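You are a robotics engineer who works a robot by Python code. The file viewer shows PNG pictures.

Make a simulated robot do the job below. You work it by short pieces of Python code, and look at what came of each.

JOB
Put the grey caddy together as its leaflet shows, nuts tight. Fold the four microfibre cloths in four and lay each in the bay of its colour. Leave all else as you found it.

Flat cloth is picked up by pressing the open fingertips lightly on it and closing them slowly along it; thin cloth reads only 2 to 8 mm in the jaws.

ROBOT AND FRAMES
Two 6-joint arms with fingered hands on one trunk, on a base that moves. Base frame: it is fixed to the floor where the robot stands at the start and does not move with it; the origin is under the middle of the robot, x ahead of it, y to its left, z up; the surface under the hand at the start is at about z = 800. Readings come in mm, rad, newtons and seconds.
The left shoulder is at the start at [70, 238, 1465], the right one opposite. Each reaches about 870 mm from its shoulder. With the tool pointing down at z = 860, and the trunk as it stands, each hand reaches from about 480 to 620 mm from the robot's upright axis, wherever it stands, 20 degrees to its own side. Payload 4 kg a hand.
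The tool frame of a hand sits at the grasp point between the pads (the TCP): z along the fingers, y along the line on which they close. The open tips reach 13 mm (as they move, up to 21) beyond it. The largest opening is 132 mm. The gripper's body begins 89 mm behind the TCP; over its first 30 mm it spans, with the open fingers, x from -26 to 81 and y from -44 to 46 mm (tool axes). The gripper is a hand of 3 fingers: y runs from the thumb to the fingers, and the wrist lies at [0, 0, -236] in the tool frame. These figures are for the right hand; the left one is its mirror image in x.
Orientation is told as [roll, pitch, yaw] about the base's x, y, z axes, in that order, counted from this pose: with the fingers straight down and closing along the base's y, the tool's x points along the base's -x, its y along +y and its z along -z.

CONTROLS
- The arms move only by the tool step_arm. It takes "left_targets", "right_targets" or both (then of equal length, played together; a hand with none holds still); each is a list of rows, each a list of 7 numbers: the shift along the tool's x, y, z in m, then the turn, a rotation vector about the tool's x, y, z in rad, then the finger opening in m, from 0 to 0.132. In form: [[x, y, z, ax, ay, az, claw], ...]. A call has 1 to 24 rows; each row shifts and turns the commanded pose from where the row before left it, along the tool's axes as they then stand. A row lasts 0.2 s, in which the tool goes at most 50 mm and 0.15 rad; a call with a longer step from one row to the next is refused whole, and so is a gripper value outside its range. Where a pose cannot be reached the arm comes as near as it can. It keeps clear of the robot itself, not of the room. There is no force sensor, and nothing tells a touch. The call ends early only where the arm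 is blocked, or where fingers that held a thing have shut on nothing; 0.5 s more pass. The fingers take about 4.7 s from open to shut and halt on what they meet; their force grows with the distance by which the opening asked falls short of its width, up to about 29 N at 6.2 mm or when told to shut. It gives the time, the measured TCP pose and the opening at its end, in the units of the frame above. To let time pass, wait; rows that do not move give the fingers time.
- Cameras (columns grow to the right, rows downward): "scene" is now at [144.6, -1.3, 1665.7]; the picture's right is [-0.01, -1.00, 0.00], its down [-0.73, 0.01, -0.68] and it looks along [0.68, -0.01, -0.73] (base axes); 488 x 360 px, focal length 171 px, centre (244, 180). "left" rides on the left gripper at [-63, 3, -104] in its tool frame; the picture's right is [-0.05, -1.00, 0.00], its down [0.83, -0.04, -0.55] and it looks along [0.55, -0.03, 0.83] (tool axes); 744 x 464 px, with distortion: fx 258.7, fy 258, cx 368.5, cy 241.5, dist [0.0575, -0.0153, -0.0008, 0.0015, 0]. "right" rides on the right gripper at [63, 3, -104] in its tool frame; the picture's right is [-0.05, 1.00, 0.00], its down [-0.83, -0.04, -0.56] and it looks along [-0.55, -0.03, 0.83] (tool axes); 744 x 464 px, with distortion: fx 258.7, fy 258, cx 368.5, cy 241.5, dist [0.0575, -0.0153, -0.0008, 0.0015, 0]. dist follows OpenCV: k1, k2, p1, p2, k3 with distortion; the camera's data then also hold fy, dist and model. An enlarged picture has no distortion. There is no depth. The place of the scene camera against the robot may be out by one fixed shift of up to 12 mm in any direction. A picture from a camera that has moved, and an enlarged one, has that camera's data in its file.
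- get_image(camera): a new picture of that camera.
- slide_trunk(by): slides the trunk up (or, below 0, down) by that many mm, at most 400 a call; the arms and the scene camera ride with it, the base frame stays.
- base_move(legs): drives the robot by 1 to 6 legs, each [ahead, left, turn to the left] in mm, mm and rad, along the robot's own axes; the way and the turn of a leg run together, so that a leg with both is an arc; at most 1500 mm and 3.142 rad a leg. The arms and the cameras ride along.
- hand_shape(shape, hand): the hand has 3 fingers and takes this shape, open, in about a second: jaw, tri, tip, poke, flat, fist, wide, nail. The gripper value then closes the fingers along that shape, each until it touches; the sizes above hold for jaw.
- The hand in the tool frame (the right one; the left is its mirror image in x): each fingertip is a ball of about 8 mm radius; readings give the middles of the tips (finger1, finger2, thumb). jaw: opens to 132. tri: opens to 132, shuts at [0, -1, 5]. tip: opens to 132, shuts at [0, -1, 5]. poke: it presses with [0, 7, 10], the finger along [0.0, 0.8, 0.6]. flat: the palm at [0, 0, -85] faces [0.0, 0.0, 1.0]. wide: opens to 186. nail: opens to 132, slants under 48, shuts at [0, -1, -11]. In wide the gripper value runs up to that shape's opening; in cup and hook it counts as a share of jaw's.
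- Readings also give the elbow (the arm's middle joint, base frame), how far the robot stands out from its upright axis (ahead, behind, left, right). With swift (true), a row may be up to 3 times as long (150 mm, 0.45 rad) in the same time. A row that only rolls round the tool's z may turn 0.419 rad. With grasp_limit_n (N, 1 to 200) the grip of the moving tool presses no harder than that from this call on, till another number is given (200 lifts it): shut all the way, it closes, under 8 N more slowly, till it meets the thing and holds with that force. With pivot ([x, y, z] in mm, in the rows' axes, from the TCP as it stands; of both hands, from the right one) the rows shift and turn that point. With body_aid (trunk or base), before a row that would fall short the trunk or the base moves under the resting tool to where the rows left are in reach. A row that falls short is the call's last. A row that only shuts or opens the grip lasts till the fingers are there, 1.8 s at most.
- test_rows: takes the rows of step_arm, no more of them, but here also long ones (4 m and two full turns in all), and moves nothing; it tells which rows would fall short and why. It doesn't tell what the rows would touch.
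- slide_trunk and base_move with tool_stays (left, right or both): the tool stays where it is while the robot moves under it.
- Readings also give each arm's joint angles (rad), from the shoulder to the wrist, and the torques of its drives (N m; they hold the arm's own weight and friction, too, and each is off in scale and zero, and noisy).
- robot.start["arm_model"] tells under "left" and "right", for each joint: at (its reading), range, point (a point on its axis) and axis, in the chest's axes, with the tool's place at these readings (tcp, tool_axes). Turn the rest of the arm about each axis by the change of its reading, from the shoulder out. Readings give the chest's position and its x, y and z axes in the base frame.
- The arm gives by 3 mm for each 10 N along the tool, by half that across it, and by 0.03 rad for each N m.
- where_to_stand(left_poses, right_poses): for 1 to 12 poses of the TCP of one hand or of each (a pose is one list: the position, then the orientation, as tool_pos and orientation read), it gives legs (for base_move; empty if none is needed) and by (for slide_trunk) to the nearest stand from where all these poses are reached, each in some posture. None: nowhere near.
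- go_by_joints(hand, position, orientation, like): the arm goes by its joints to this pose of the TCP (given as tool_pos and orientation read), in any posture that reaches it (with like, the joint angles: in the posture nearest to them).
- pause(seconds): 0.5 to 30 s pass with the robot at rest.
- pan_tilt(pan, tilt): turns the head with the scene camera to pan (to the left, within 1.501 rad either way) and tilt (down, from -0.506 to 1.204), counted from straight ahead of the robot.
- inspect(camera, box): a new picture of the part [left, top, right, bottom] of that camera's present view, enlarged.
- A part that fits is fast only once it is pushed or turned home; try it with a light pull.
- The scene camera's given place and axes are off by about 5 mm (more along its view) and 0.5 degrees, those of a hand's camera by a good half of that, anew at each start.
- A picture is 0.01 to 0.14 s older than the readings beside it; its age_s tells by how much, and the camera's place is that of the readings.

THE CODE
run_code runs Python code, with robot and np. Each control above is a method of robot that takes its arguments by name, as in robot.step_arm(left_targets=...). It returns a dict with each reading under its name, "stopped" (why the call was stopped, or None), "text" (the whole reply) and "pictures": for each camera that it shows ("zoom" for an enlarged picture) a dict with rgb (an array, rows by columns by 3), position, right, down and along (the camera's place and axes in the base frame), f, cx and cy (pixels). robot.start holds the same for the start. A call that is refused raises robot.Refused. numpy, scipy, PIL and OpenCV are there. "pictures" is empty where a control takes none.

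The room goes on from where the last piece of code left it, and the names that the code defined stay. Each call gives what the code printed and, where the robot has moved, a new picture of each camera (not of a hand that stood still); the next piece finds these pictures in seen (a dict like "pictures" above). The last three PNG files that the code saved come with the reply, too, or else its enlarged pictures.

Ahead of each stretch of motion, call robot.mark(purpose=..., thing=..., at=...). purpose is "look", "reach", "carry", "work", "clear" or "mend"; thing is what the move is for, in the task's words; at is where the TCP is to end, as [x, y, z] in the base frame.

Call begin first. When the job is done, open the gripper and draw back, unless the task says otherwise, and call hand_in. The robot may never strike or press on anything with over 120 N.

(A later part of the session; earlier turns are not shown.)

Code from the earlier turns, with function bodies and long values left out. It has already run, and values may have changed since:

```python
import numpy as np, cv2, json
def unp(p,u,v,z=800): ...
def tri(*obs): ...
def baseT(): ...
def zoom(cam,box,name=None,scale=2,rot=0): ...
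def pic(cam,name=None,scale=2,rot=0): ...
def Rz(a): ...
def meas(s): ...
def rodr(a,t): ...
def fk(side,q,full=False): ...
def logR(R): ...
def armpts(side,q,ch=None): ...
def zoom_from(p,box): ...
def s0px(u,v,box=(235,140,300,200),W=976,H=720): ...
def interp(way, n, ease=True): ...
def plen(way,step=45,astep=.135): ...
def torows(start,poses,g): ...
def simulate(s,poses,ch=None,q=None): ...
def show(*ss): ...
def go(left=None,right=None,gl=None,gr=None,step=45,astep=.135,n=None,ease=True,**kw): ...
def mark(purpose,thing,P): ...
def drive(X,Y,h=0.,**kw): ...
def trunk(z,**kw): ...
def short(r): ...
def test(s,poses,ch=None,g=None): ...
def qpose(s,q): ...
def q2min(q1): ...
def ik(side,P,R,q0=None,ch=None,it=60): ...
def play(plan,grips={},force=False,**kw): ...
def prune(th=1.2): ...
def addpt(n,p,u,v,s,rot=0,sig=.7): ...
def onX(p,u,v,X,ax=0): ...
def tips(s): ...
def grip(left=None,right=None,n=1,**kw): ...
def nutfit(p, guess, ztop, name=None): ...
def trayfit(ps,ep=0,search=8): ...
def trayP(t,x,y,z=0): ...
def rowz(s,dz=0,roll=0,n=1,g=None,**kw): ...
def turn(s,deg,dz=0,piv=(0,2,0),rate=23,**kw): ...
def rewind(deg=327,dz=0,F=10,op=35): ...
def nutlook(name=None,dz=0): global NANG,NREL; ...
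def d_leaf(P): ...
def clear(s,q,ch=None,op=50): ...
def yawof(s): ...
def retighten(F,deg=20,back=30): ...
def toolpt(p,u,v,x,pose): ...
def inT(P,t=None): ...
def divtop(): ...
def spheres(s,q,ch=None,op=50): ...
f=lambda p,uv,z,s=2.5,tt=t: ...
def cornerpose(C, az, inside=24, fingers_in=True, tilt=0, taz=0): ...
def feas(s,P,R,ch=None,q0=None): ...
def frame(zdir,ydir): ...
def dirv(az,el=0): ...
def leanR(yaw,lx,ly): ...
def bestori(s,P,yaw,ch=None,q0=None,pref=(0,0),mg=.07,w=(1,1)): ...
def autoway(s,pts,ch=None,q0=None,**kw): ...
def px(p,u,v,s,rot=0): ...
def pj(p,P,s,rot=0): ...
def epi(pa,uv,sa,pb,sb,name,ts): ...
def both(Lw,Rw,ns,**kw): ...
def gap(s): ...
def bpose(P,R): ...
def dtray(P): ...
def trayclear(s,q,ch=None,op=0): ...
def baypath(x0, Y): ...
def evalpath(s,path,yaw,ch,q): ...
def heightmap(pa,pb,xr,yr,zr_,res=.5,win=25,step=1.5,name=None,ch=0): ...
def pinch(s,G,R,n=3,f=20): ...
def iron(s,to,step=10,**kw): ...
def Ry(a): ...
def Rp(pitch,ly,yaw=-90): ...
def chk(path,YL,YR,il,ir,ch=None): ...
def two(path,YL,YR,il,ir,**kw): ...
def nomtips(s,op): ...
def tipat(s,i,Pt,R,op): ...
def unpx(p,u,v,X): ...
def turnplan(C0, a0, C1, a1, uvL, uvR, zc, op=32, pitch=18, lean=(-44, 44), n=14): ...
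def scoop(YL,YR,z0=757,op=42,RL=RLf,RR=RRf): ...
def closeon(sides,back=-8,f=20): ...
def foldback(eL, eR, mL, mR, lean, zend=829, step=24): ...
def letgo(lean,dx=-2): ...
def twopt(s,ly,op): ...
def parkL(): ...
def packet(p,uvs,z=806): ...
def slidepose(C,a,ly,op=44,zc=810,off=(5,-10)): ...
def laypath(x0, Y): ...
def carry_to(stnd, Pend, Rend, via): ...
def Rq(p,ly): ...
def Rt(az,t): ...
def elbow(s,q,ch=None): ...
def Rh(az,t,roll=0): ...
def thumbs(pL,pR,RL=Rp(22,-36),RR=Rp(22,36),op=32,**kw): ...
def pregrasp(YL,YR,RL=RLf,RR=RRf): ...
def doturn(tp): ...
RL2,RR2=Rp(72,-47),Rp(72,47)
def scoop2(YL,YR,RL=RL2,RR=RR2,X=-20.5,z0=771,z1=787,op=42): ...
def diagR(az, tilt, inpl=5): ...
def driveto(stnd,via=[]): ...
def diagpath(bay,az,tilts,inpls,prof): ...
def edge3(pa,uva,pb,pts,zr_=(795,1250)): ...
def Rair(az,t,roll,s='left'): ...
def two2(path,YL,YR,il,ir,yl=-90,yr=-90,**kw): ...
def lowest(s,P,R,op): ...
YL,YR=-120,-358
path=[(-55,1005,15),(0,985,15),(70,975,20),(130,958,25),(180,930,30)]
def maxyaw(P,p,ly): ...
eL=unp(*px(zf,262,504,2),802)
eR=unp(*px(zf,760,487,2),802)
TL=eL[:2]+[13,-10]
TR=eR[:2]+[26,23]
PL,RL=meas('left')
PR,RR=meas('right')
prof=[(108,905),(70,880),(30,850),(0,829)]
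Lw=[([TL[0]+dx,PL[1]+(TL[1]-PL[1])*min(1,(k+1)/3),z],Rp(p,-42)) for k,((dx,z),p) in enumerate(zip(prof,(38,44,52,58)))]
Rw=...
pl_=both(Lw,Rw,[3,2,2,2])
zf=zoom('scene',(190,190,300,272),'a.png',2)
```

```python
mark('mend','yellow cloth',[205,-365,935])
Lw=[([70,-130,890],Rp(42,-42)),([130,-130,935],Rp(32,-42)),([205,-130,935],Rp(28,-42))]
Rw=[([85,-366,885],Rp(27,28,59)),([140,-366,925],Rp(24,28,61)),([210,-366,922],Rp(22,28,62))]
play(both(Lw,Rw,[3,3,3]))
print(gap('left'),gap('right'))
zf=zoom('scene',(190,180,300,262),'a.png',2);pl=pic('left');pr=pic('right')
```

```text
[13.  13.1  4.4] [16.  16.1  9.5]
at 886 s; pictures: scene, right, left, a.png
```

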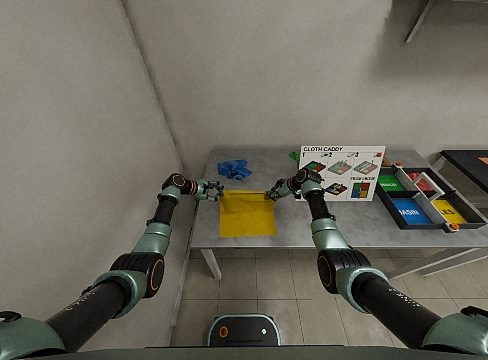

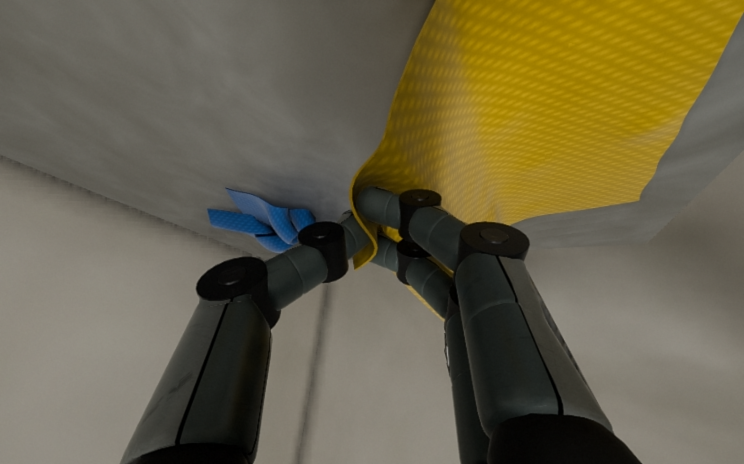

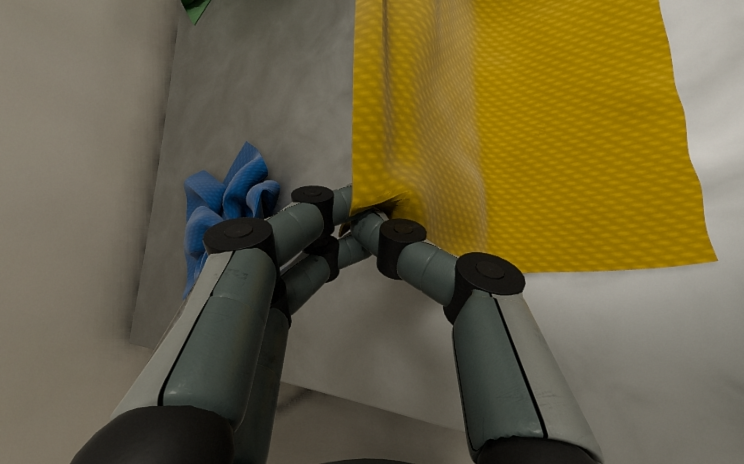

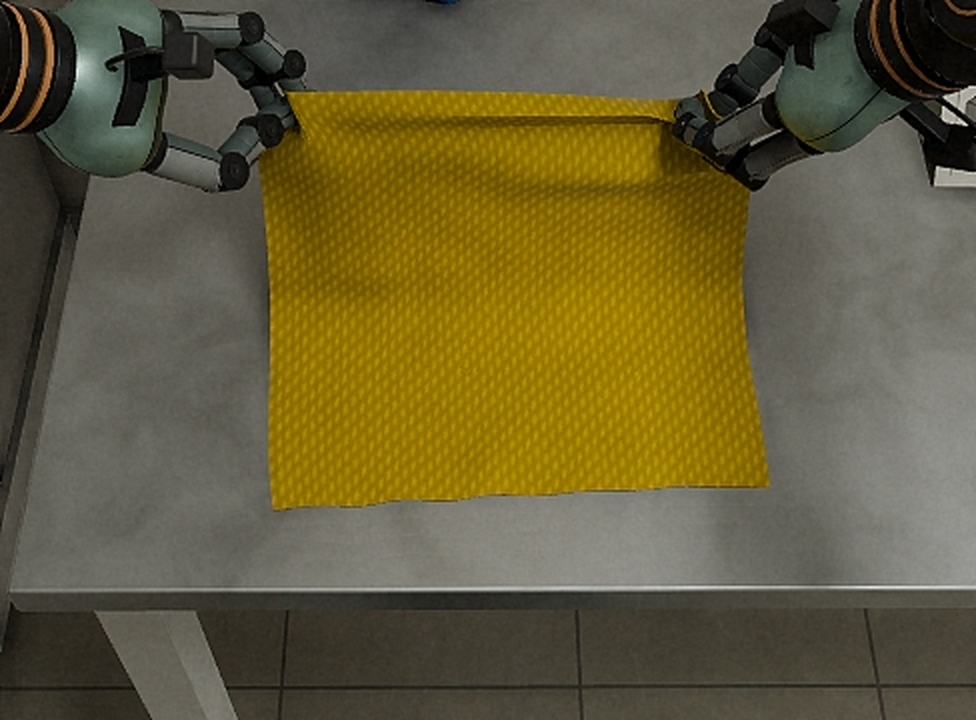

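```python
go(left=[([235,-130,880],Rp(34,-42)),([255,-130,836],Rp(42,-42))],right=[([238,-366,875],Rp(24,28,60)),([255,-366,834],Rp(26,28,58))],step=25)
PL,RL=meas('left');PR,RR=meas('right')
go(left=[(PL+[2,0,2],RL)],right=[(PR+[2,0,2],RR)],n=3,gl=[6,12,18],gr=[6,12,18])
go(left=[(PL+[-4,26,10],RL),(PL+[-20,32,45],RL)],right=[(PR+[-4,-26,12],RR),(PR+[-20,-32,48],RR)],n=4,gl=22,gr=22)
zf=zoom('scene',(190,180,300,262),'a.png',2)
```

```text
Traceback (most recent call last):
  File "code377", line 2, in <module>
    go(left=[([235,-130,880],Rp(34,-42)),([255,-130,836],Rp(42,-42))],right=[([238,-366,875],Rp(24,28,60)),([255,-366,834],Rp(26,28,58))],step=25)
    ~~^^^^^^^^^^^^^^^^^^^^^^^^^^^^^^^^^^^^^^^^^^^^^^^^^^^^^^^^^^^^^^^^^^^^^^^^^^^^^^^^^^^^^^^^^^^^^^^^^^^^^^^^^^^^^^^^^^^^^^^^^^^^^^^^^^^^^^^^^^^^
  File "code17", line 48, in go
    return play({s:interp(w,N,ease) for s,w in ways.items()},dict(left=gl,right=gr),**kw)
  File "code20", line 27, in play
    if t: raise Exception(f'{s} path out of reach ({w:.0f}): {t}')
          ^^^^^^^^^^^^^^^^^^^^^^^^^^^^^^^^^^^^^^^^^^^^^^^^^^^^^^^^
Exception: left path out of reach (31): row 4, 5, 6 (row 4: the arm is stretched; short by 3.0 mm and 0.0 rad; the last pose is in reach with the trunk moved by -150.0 mm; with body_aid the robot looks for a place from which the rows are in reach)
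at 886 s; pictures: scene
```

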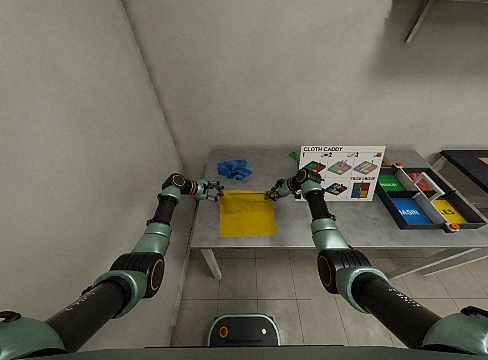

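```python
go(left=[([203,-130,880],Rp(36,-42)),([195,-130,838],Rp(44,-42))],right=[([203,-366,875],Rp(25,28,60)),([192,-366,836],Rp(28,28,57))],step=25)
PL,RL=meas('left');PR,RR=meas('right')
go(left=[(PL+[0,0,2],RL)],right=[(PR+[0,0,2],RR)],n=3,gl=[6,12,18],gr=[6,12,18])
go(left=[(PL+[-6,26,10],RL),(PL+[-25,32,45],RL)],right=[(PR+[-6,-26,12],RR),(PR+[-25,-32,48],RR)],n=4,gl=22,gr=22)
zf=zoom('scene',(190,180,300,262),'a.png',2)
```

```text
at 891 s; pictures: scene, right, left, a.png
```

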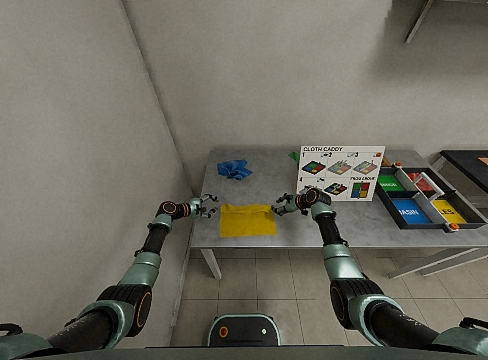

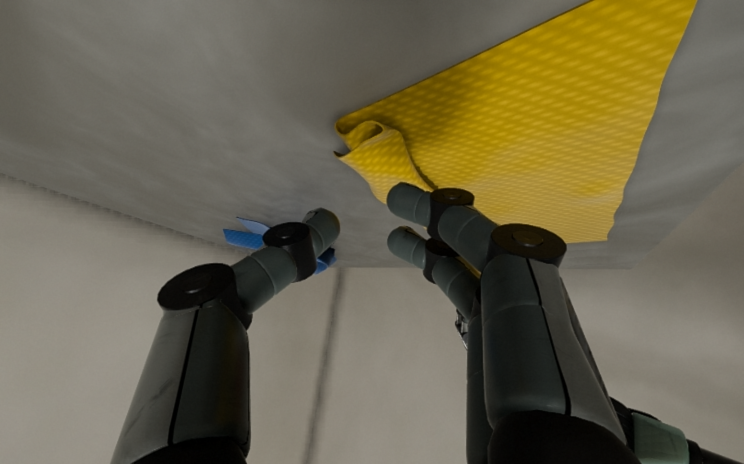

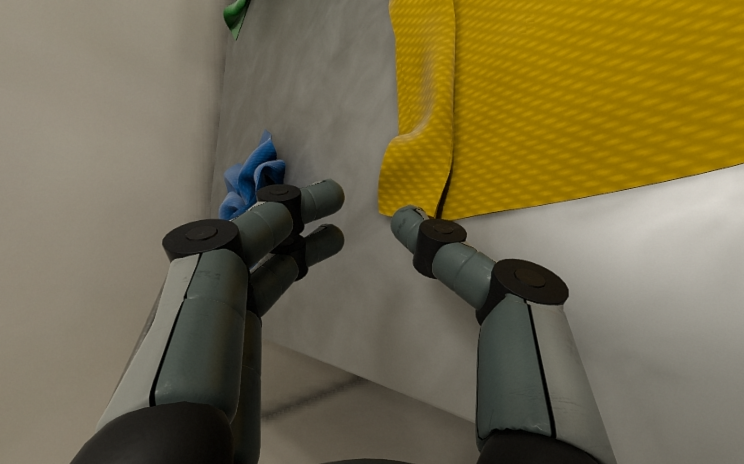

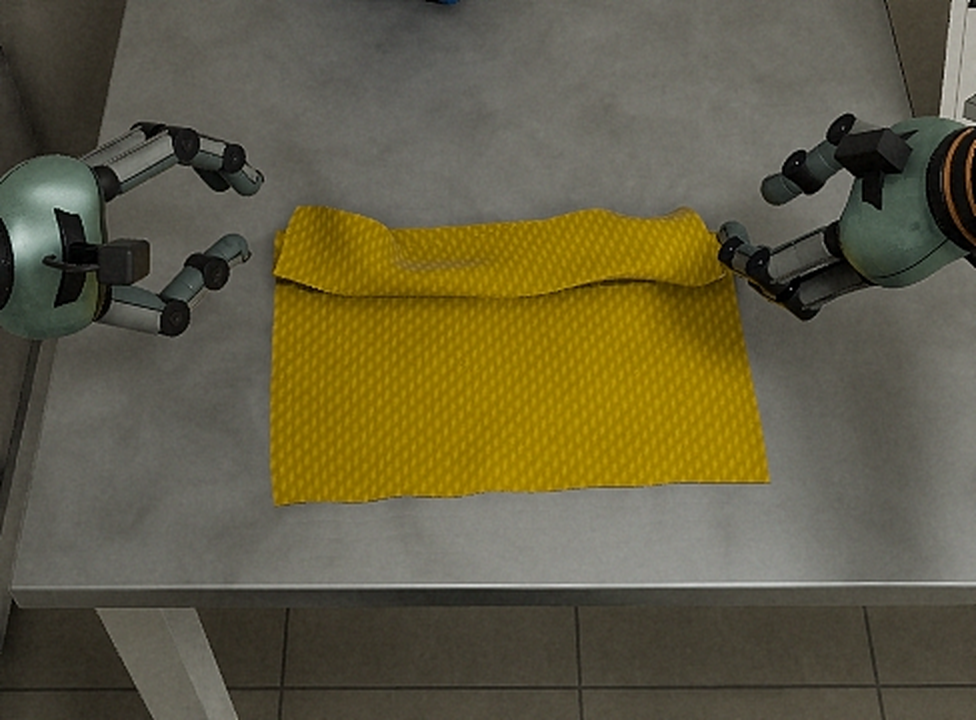

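```python
def slide2(eL,eR,Xt=-32,Yc=None,d=62,m=18,zc=808.5,RL=Rp(22,-36),RR=Rp(22,36)):
    eL,eR=np.array(eL[:2]),np.array(eR[:2]);W=np.linalg.norm(eL-eR);v=(eL-eR)/W;u=np.array([v[1],-v[0]])
    Yc=baseT()[1] if Yc is None else Yc
    a=eL+u*d-v*m;b=eR+u*d+v*m;a1=np.array([Xt+d,Yc+W/2-m]);b1=np.array([Xt+d,Yc-W/2+m])
    thumbs([np.r_[a,840],np.r_[a,zc]],[np.r_[b,840],np.r_[b,zc]],RL,RR,step=30,astep=.14)
    thumbs([np.r_[a1,zc]],[np.r_[b1,zc]],RL,RR,step=14,n=3)
    return Yc+W/2,Yc-W/2
eL=unp(*px(zf,274,505,2),802);eR=unp(*px(zf,770,482,2),802);print(eL,eR)
mark('work','yellow cloth to the table edge',[50,-358,820])
PR,RR=meas('right');PL,RL=meas('left')
go(left=[([135,-115,870],Rp(26,-38))],right=[([135,-385,875],Rp(22,34,-60))],gl=32,gr=32,astep=.14)
yl,yr=slide2(eL,eR)
mark('reach','near corners of the yellow cloth',[-66,yr-32,800])
pregrasp(yl,yr)
zf=zoom('scene',(195,190,295,265),'a.png',2);pl=pic('left');pr=pic('right')
```

```text
[  37.3 -126.8  802. ] [  49.3 -395.8  802. ]
at 900 s; pictures: scene, right, left, a.png
```

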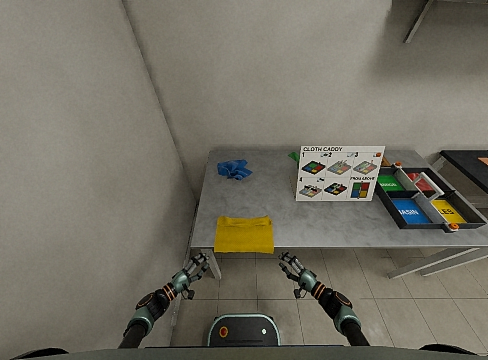

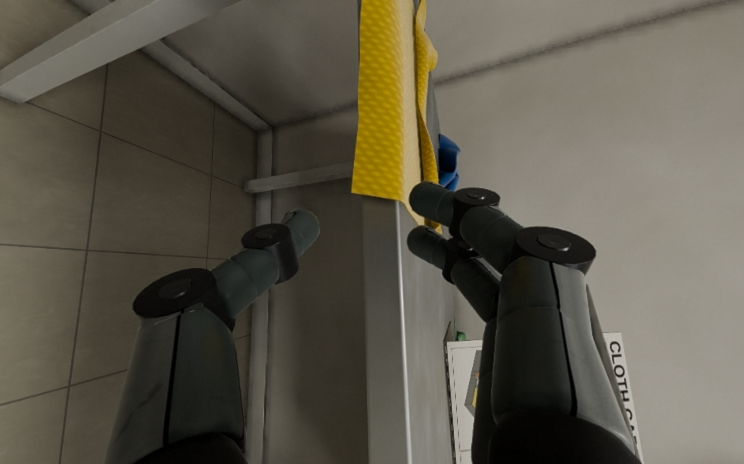

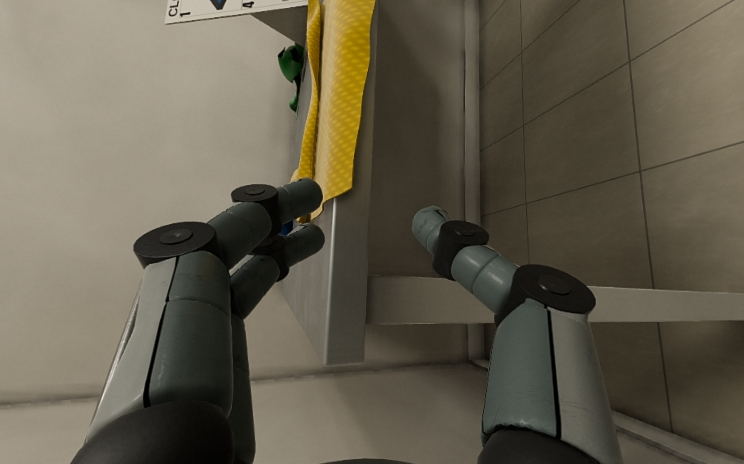

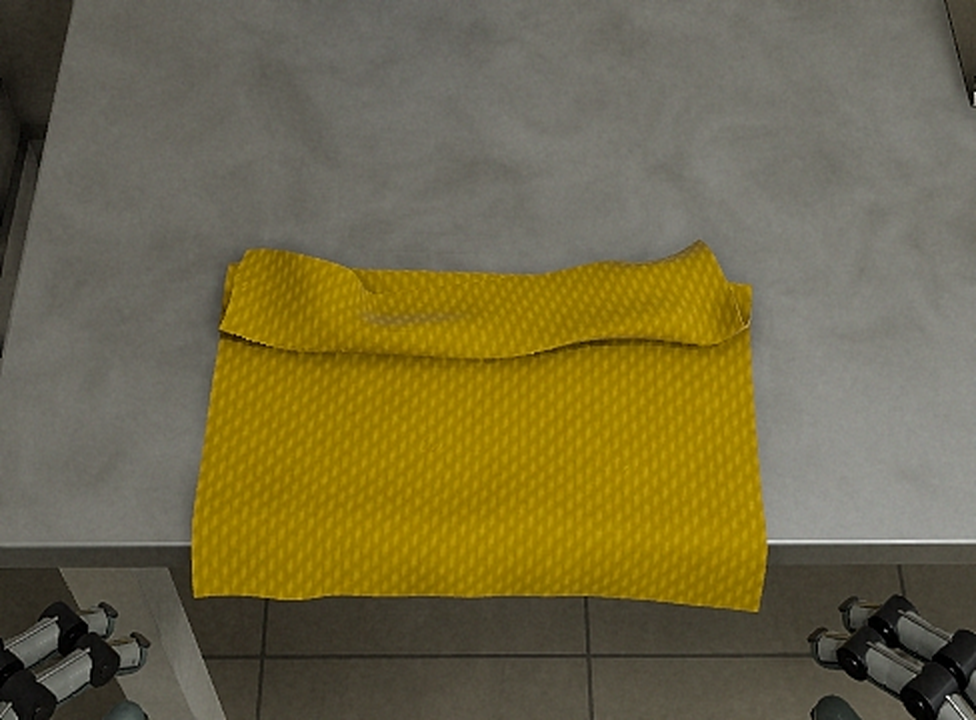

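```python
cL=tri(px(zf,194,597,2),px(pl,353,190,1));cR=tri(px(zf,759,612,2),px(pr,351,192,1));print(cL,cR)
YL,YR=cL[0][1]-13,cR[0][1]+13
scoop(YL,YR,z0=755)
zf=zoom('scene',(195,205,295,280),'a.png',2);pl=pic('left');pr=pic('right')
```

```text
(array([ -26.7, -101.6,  791.4]), [1.4, 1.4]) (array([ -29.6, -371.6,  773.5]), [0.4, 0.4])
at 903 s; pictures: scene, right, left, a.png
```

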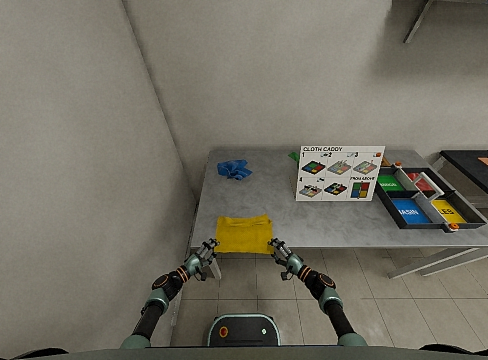

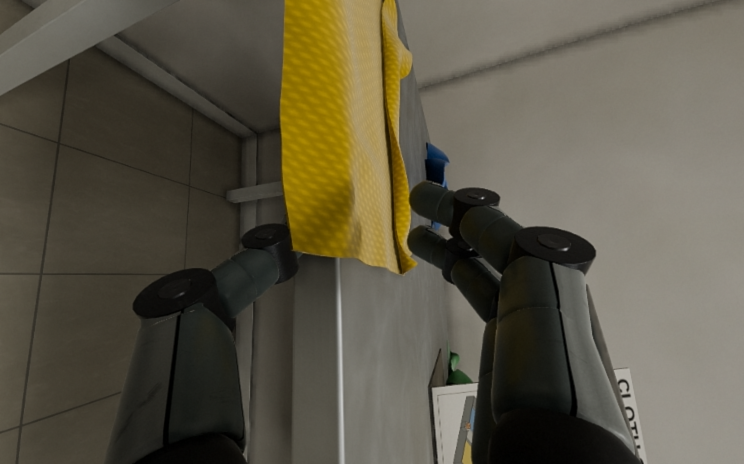

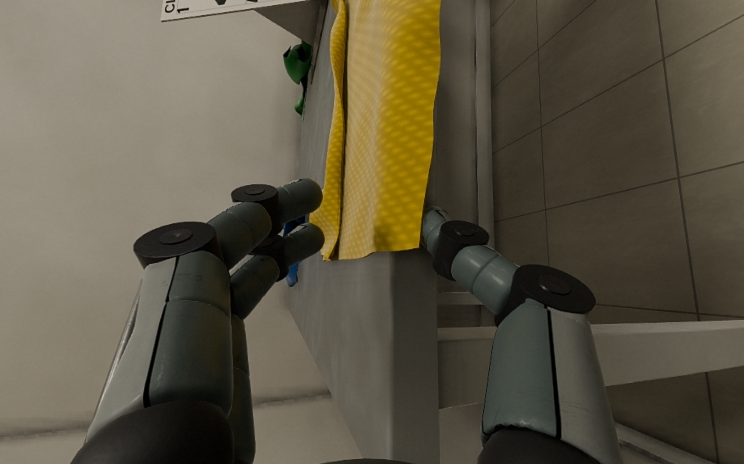

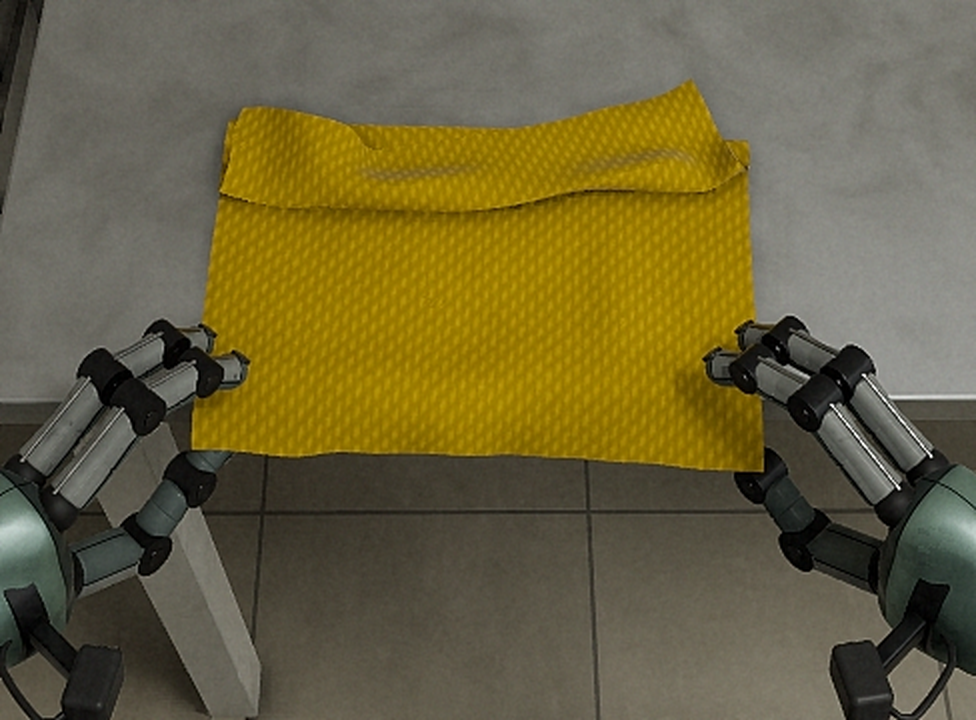

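```python
def closeon2(backs,f=15):
    a={s:[(meas(s)[0]+[b,0,-6],meas(s)[1])] for s,b in backs.items()}
    go(**a,n=6,**{('gl' if s=='left' else 'gr'):np.linspace(36,12,6) for s in backs},ease=False)
    grip(**{s:0 for s in backs},grasp_limit_n=f);print({s:gap(s).tolist() for s in backs})
closeon2(dict(left=2,right=-7))
YL,YR=meas('left')[0][1]+4,meas('right')[0][1]-4;print(YL,YR,YL-YR)
mark('work','fold the yellow cloth',[180,YR,932])
two([(-10,880,58),(0,1000,35),(-10,1085,20),(-50,1075,15)],YL,YR,-42,42,step=32)
print(gap('left'),gap('right'))
zf=zoom('scene',(185,185,305,275),'a.png',2)
```

```text
{'left': [19.1, 18.8, 14.6], 'right': [17.8, 16.7, 12.4]}
-107.18605021207681 -365.0378480558133 257.8517978437365
[19.4 18.9 14.4] [15.9 14.7  9.3]
at 909 s; pictures: scene, right, left, a.png
```

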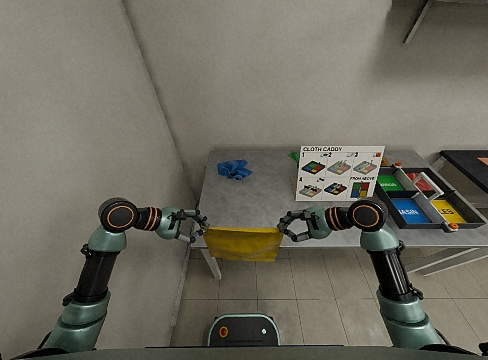

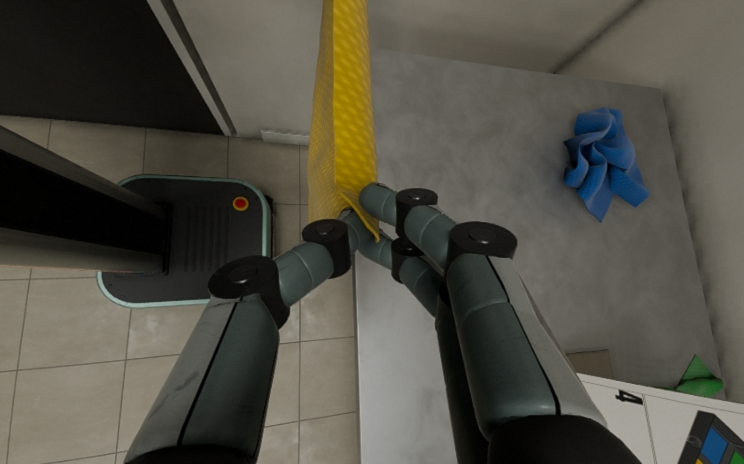

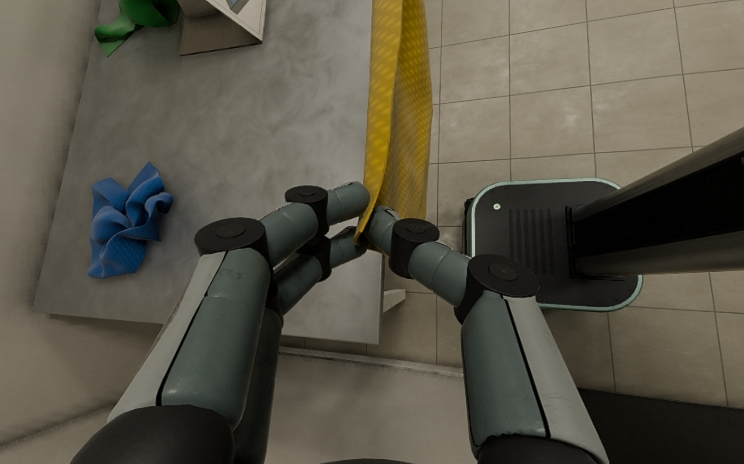

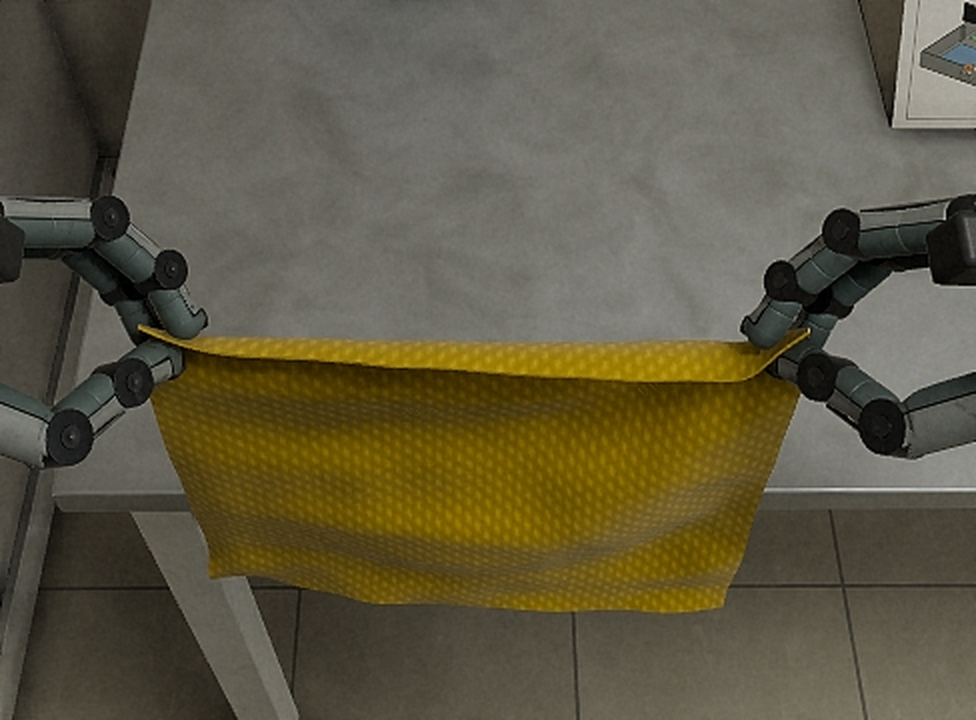

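```python
YL,YR=YL-2,YR+2
two([(-55,1005,15),(0,985,15),(70,975,20),(130,958,25),(190,932,30)],YL,YR,-42,42,step=28)
print(gap('left'),gap('right'))
zf=zoom('scene',(190,180,300,262),'a.png',2);pl=pic('left');pr=pic('right')
def colmask(p,col):
    hsv=cv2.cvtColor(np.ascontiguousarray(p['rgb']),cv2.COLOR_RGB2HSV);h,s_,v=hsv[...,0].astype(int),hsv[...,1],hsv[...,2]
    lo,hi=dict(yellow=(15,35),blue=(98,120),green=(45,80))[col]
    m=((h>=lo)&(h<=hi)&(s_>130)&(v>25)).astype(np.uint8)
    n,lab,st,_=cv2.connectedComponentsWithStats(m);return lab==1+st[1:,4].argmax()
def nearcorners(p,col,z=802):
    v,u=np.nonzero(colmask(p,col));P=np.array([unp(p,a,b,z) for a,b in zip(u[::1],v[::1]) if b>np.percentile(v,70)]) if False else None
    k=v>np.percentile(v,65);u,v=u[k],v[k];i=np.argmax(v-u);j=np.argmax(v+u)
    return unp(p,u[i]-.4,v[i]+.4,z),unp(p,u[j]+.4,v[j]+.4,z)
print(nearcorners(zf,'yellow'))
```

```text
[18.1 17.7 13.2] [16.1 14.3  9.2]
(array([  30.8, -105.9,  802. ]), array([  39.8, -375.9,  802. ]))
at 914 s; pictures: scene, right, left, a.png
```

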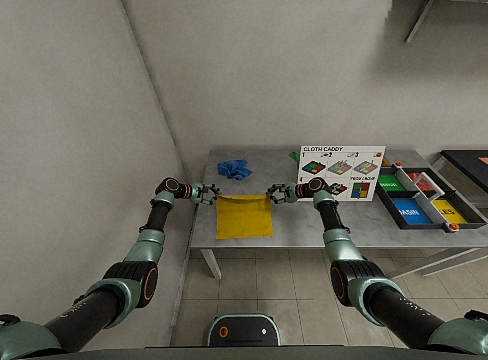

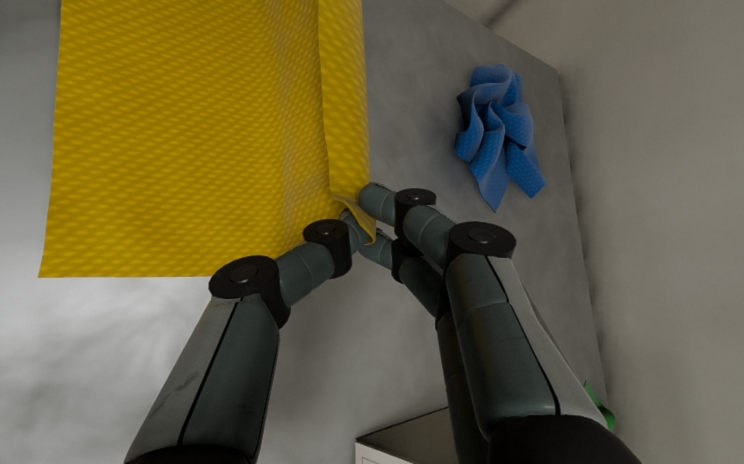

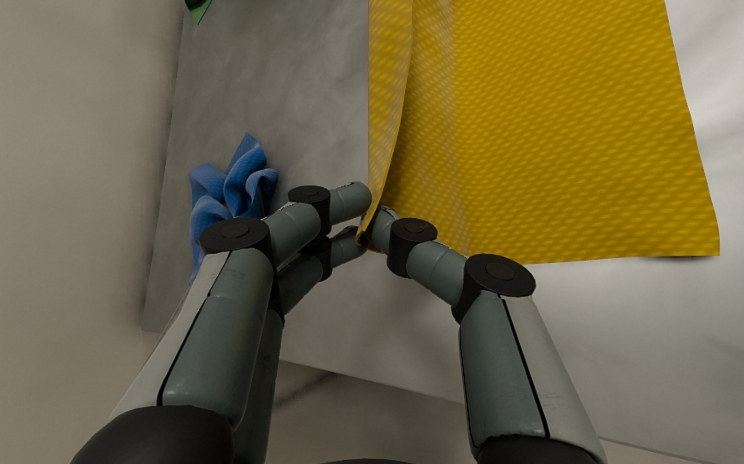

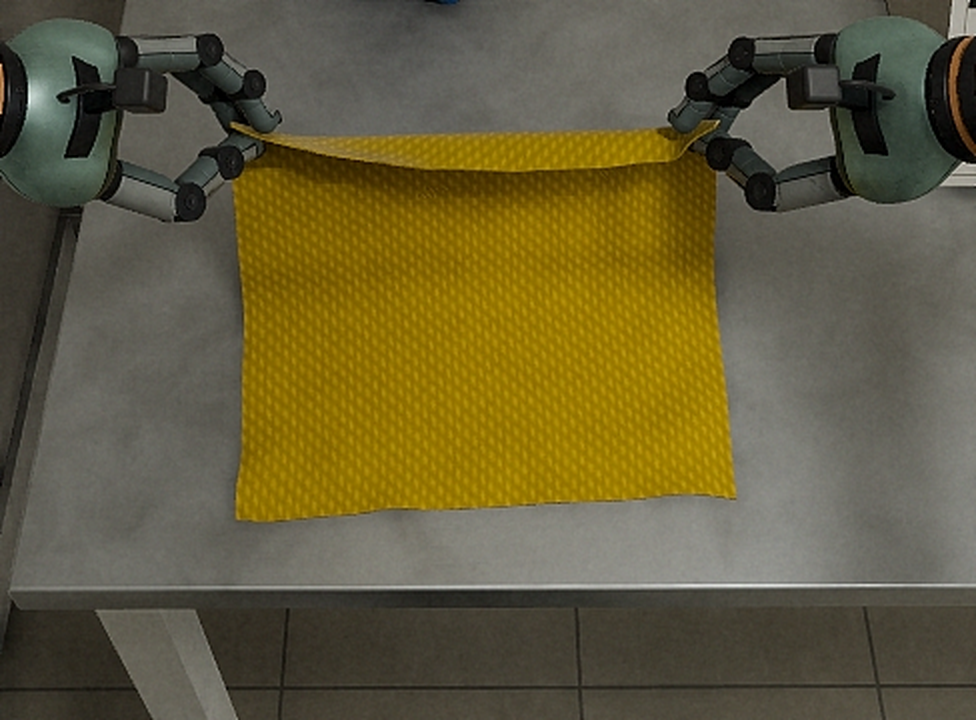

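```python
eL,eR=nearcorners(zf,'yellow')
foldback(eL,eR,(18,8),(24,8),42,831)
zf=zoom('scene',(190,190,300,272),'a.png',2)
```

```text
left [  48.3 -114.6  831.7] rpy [  65.   -20.8 -127.1] grip 0.0 q [-0.11, 0.09, 1.27, 1.5, -0.77, -1.36]
right [  63.1 -367.   831.2] rpy [ 65.   20.7 -52.8] grip 0.0 q [-0.07, 0.11, 1.22, 1.53, -0.78, -1.37]
[18.1 17.7 13.2] [15.6 14.3  8.6]
at 917 s; pictures: scene, right, left, a.png
```

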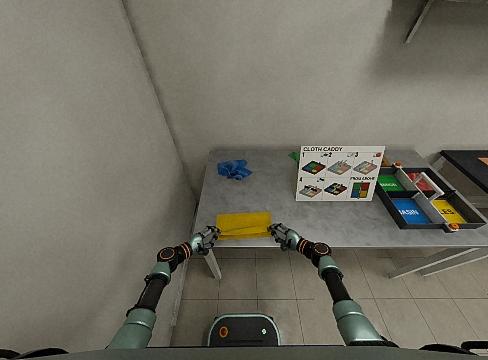

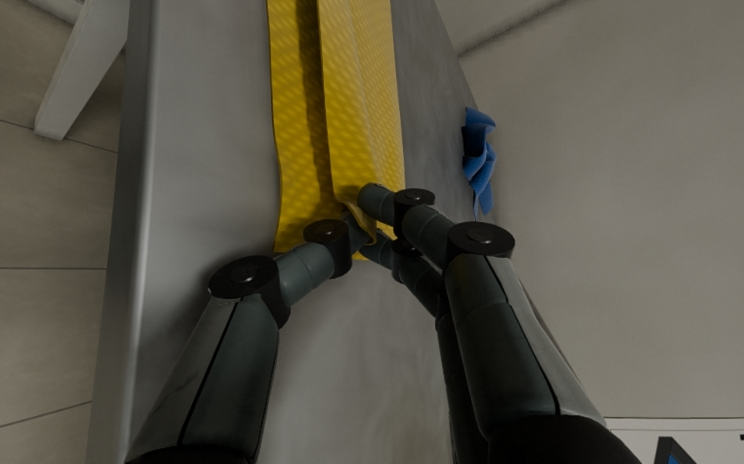

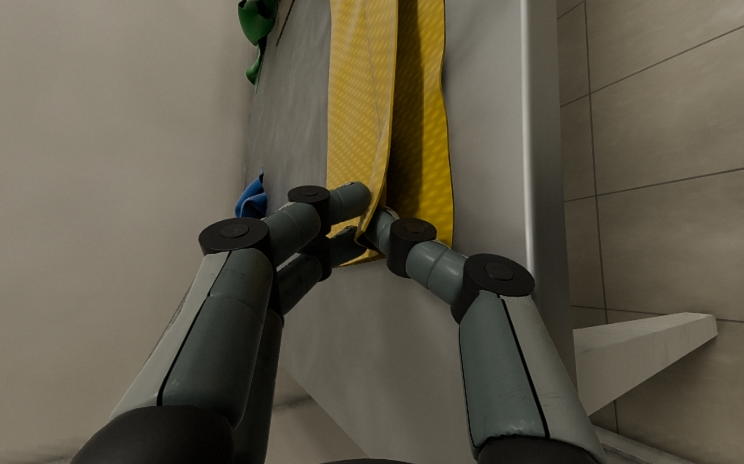

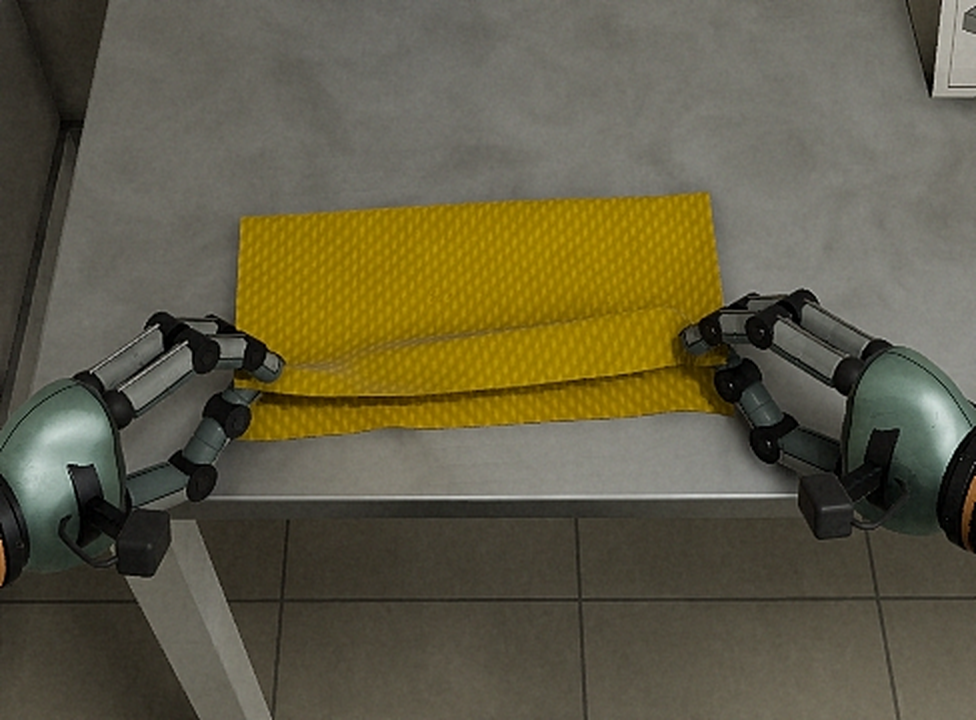

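```python
PL,RL=meas('left');PR,RR=meas('right')
go(left=[(PL+[-7,0,0],RL)],right=[(PR+[-7,0,0],RR)],n=1)
mark('clear','yellow cloth',[40,-400,870])
letgo(42)
zf=zoom('scene',(190,190,300,272),'a.png',2)
```

```text
at 921 s; pictures: scene, right, left, a.png
```

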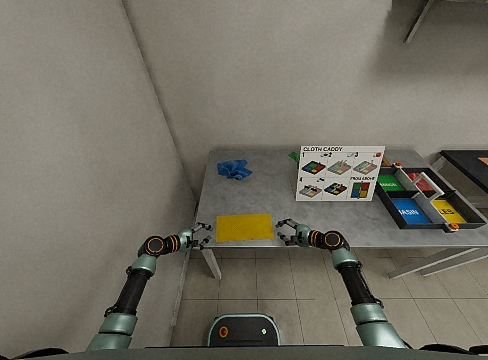

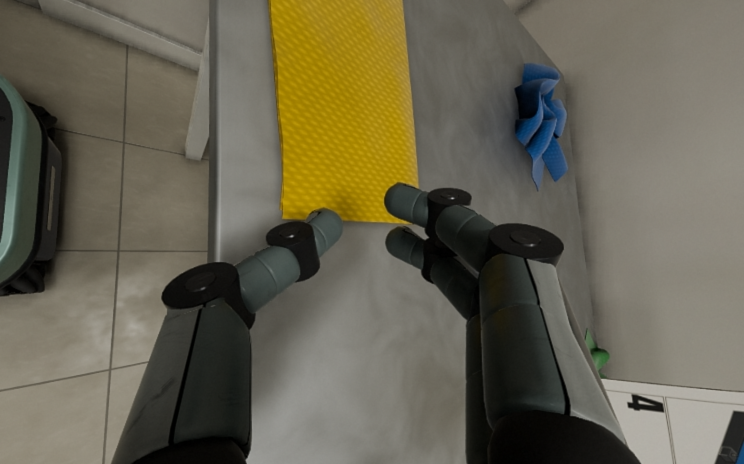

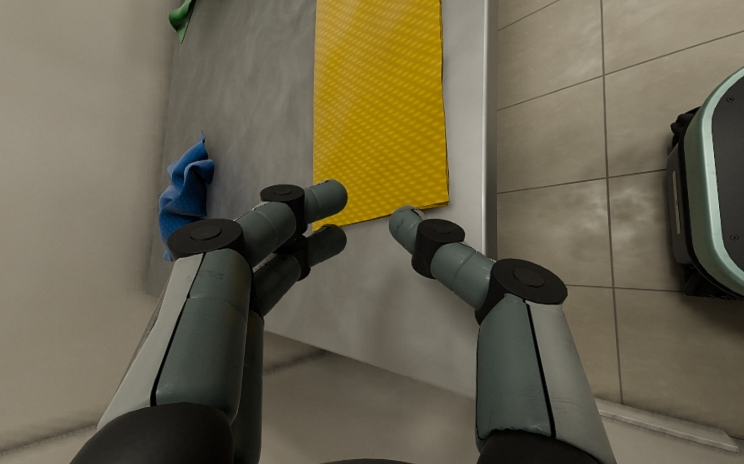

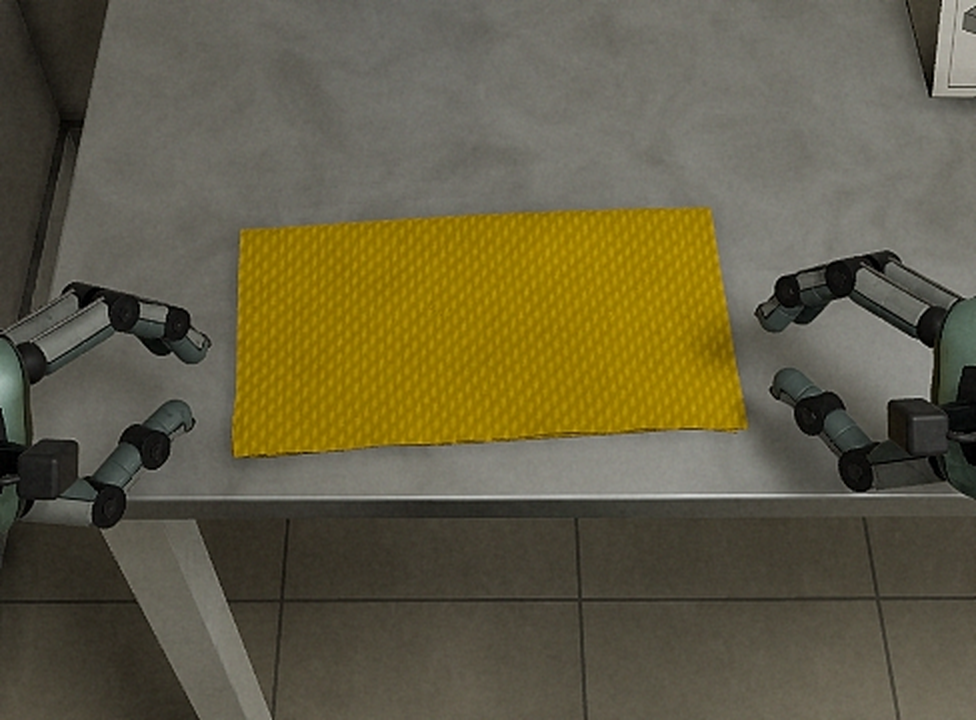

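```python
C,a,_=packet(zf,[(233,456),(748,430),(710,209),(241,230)],z=804)
bY=baseT()[1]
tp=turnplan(C,a+90,[-34+135,bY],180,(72,-38),(-58,40),811,lean=(-44,36),pitch=20)
for s in tp: print(s,simulate(s,tp[s])[:2])
mark('work','turn the yellow cloth',tp['right'][-1][0])
doturn(tp)
zf=zoom('scene',(195,185,295,260),'a.png',2)
```

```text
[[15.0, -107.0], [28.0, -381.0], [163.0, -375.0], [149.0, -98.0]] centre [  88.7 -240.3  804. ] angle 3.0 size 135 276
left (0.03775850719814274, 0.08881201263113095)
right (0.08668869390458211, 0.09581999631716169)
at 926 s; pictures: scene, right, left, a.png
```

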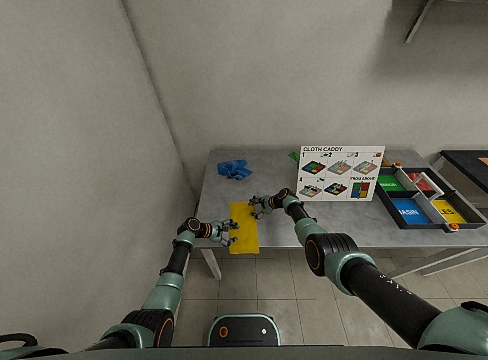

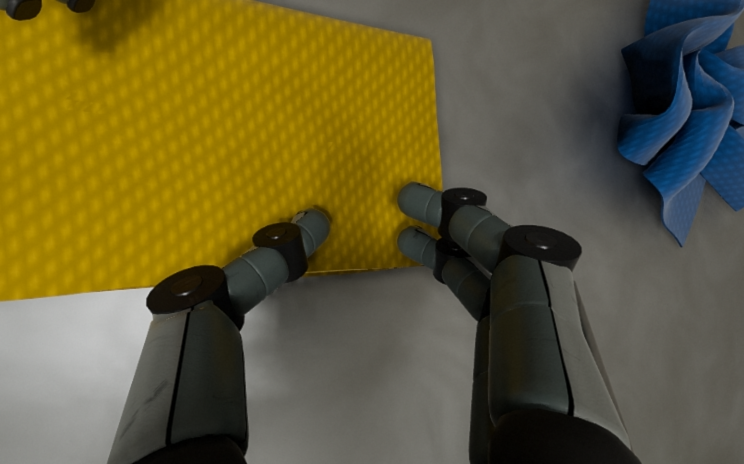

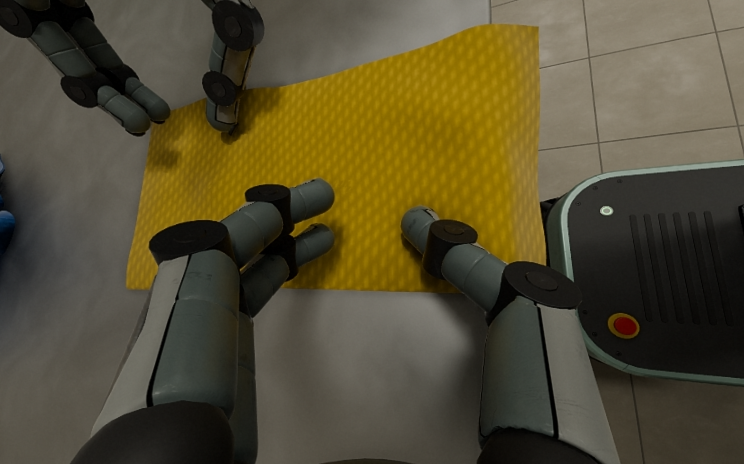

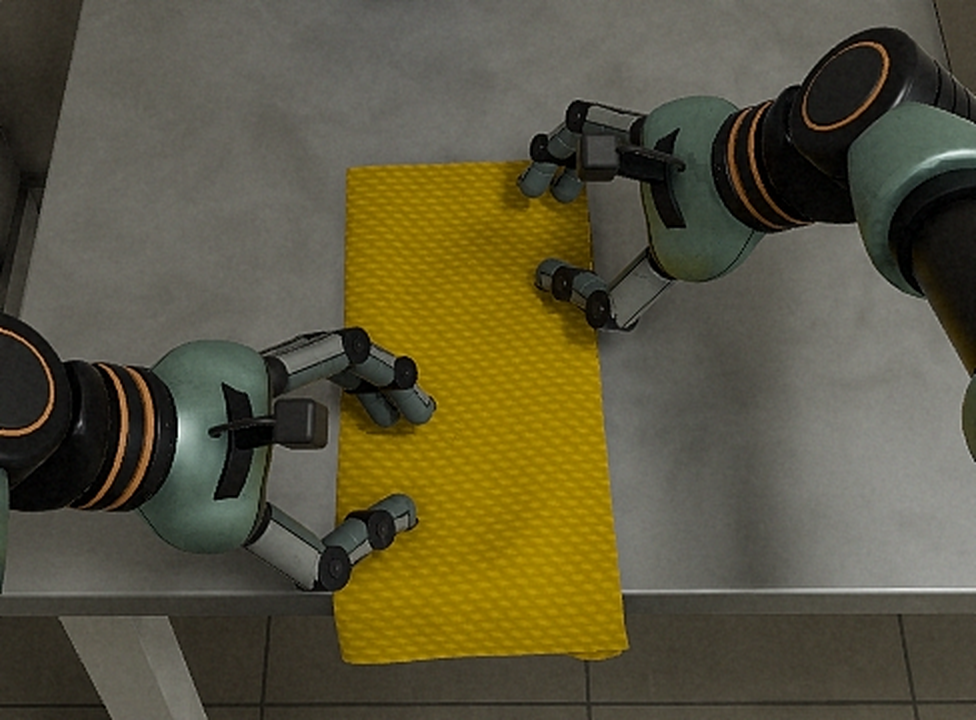

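```python
print(unp(*px(zf,347,168,2),804),unp(*px(zf,333,590,2),804),unp(*px(zf,622,590,2),804))
yl=unp(*px(zf,333,590,2),804)[1];yr=unp(*px(zf,622,590,2),804)[1]
def pregrasp2(yl,yr,dx=0):
    PL,R0L=meas('left');PR,R0R=meas('right')
    if dx: go(left=[(PL+[dx,0,0],R0L)],right=[(PR+[dx,0,0],R0R)],n=1);PL=PL+[dx,0,0];PR=PR+[dx,0,0]
    Lw=[(PL+[0,4,28],R0L),([10,yl+30,862],Rp(40,-46)),([-40,yl+38,845],Rp(58,-47)),([-68,yl+32,800],RL2)]
    Rw=[(PR+[0,-6,30],R0R),([70,yr-25,868],Rp(35,42)),([-35,yr-38,848],Rp(58,47)),([-68,yr-32,800],RR2)]
    play(both(Lw,Rw,[2,3,3,3]),dict(left=42,right=42))
mark('reach','end corners of the yellow cloth',[-68,yr-32,800])
pregrasp2(yl,yr,5)
zf=zoom('scene',(195,190,295,265),'a.png',2);pl=pic('left');pr=pic('right');zr=zoom('right',(310,120,450,230),'b.png',2);zl=zoom('left',(280,110,420,220),'c.png',2)
```

```text
[ 234.1 -163.2  804. ] [  -6.1 -168.3  804. ] [  -6.6 -305.6  804. ]
at 930 s; pictures: scene, right, left, a.png, b.png, c.png
```

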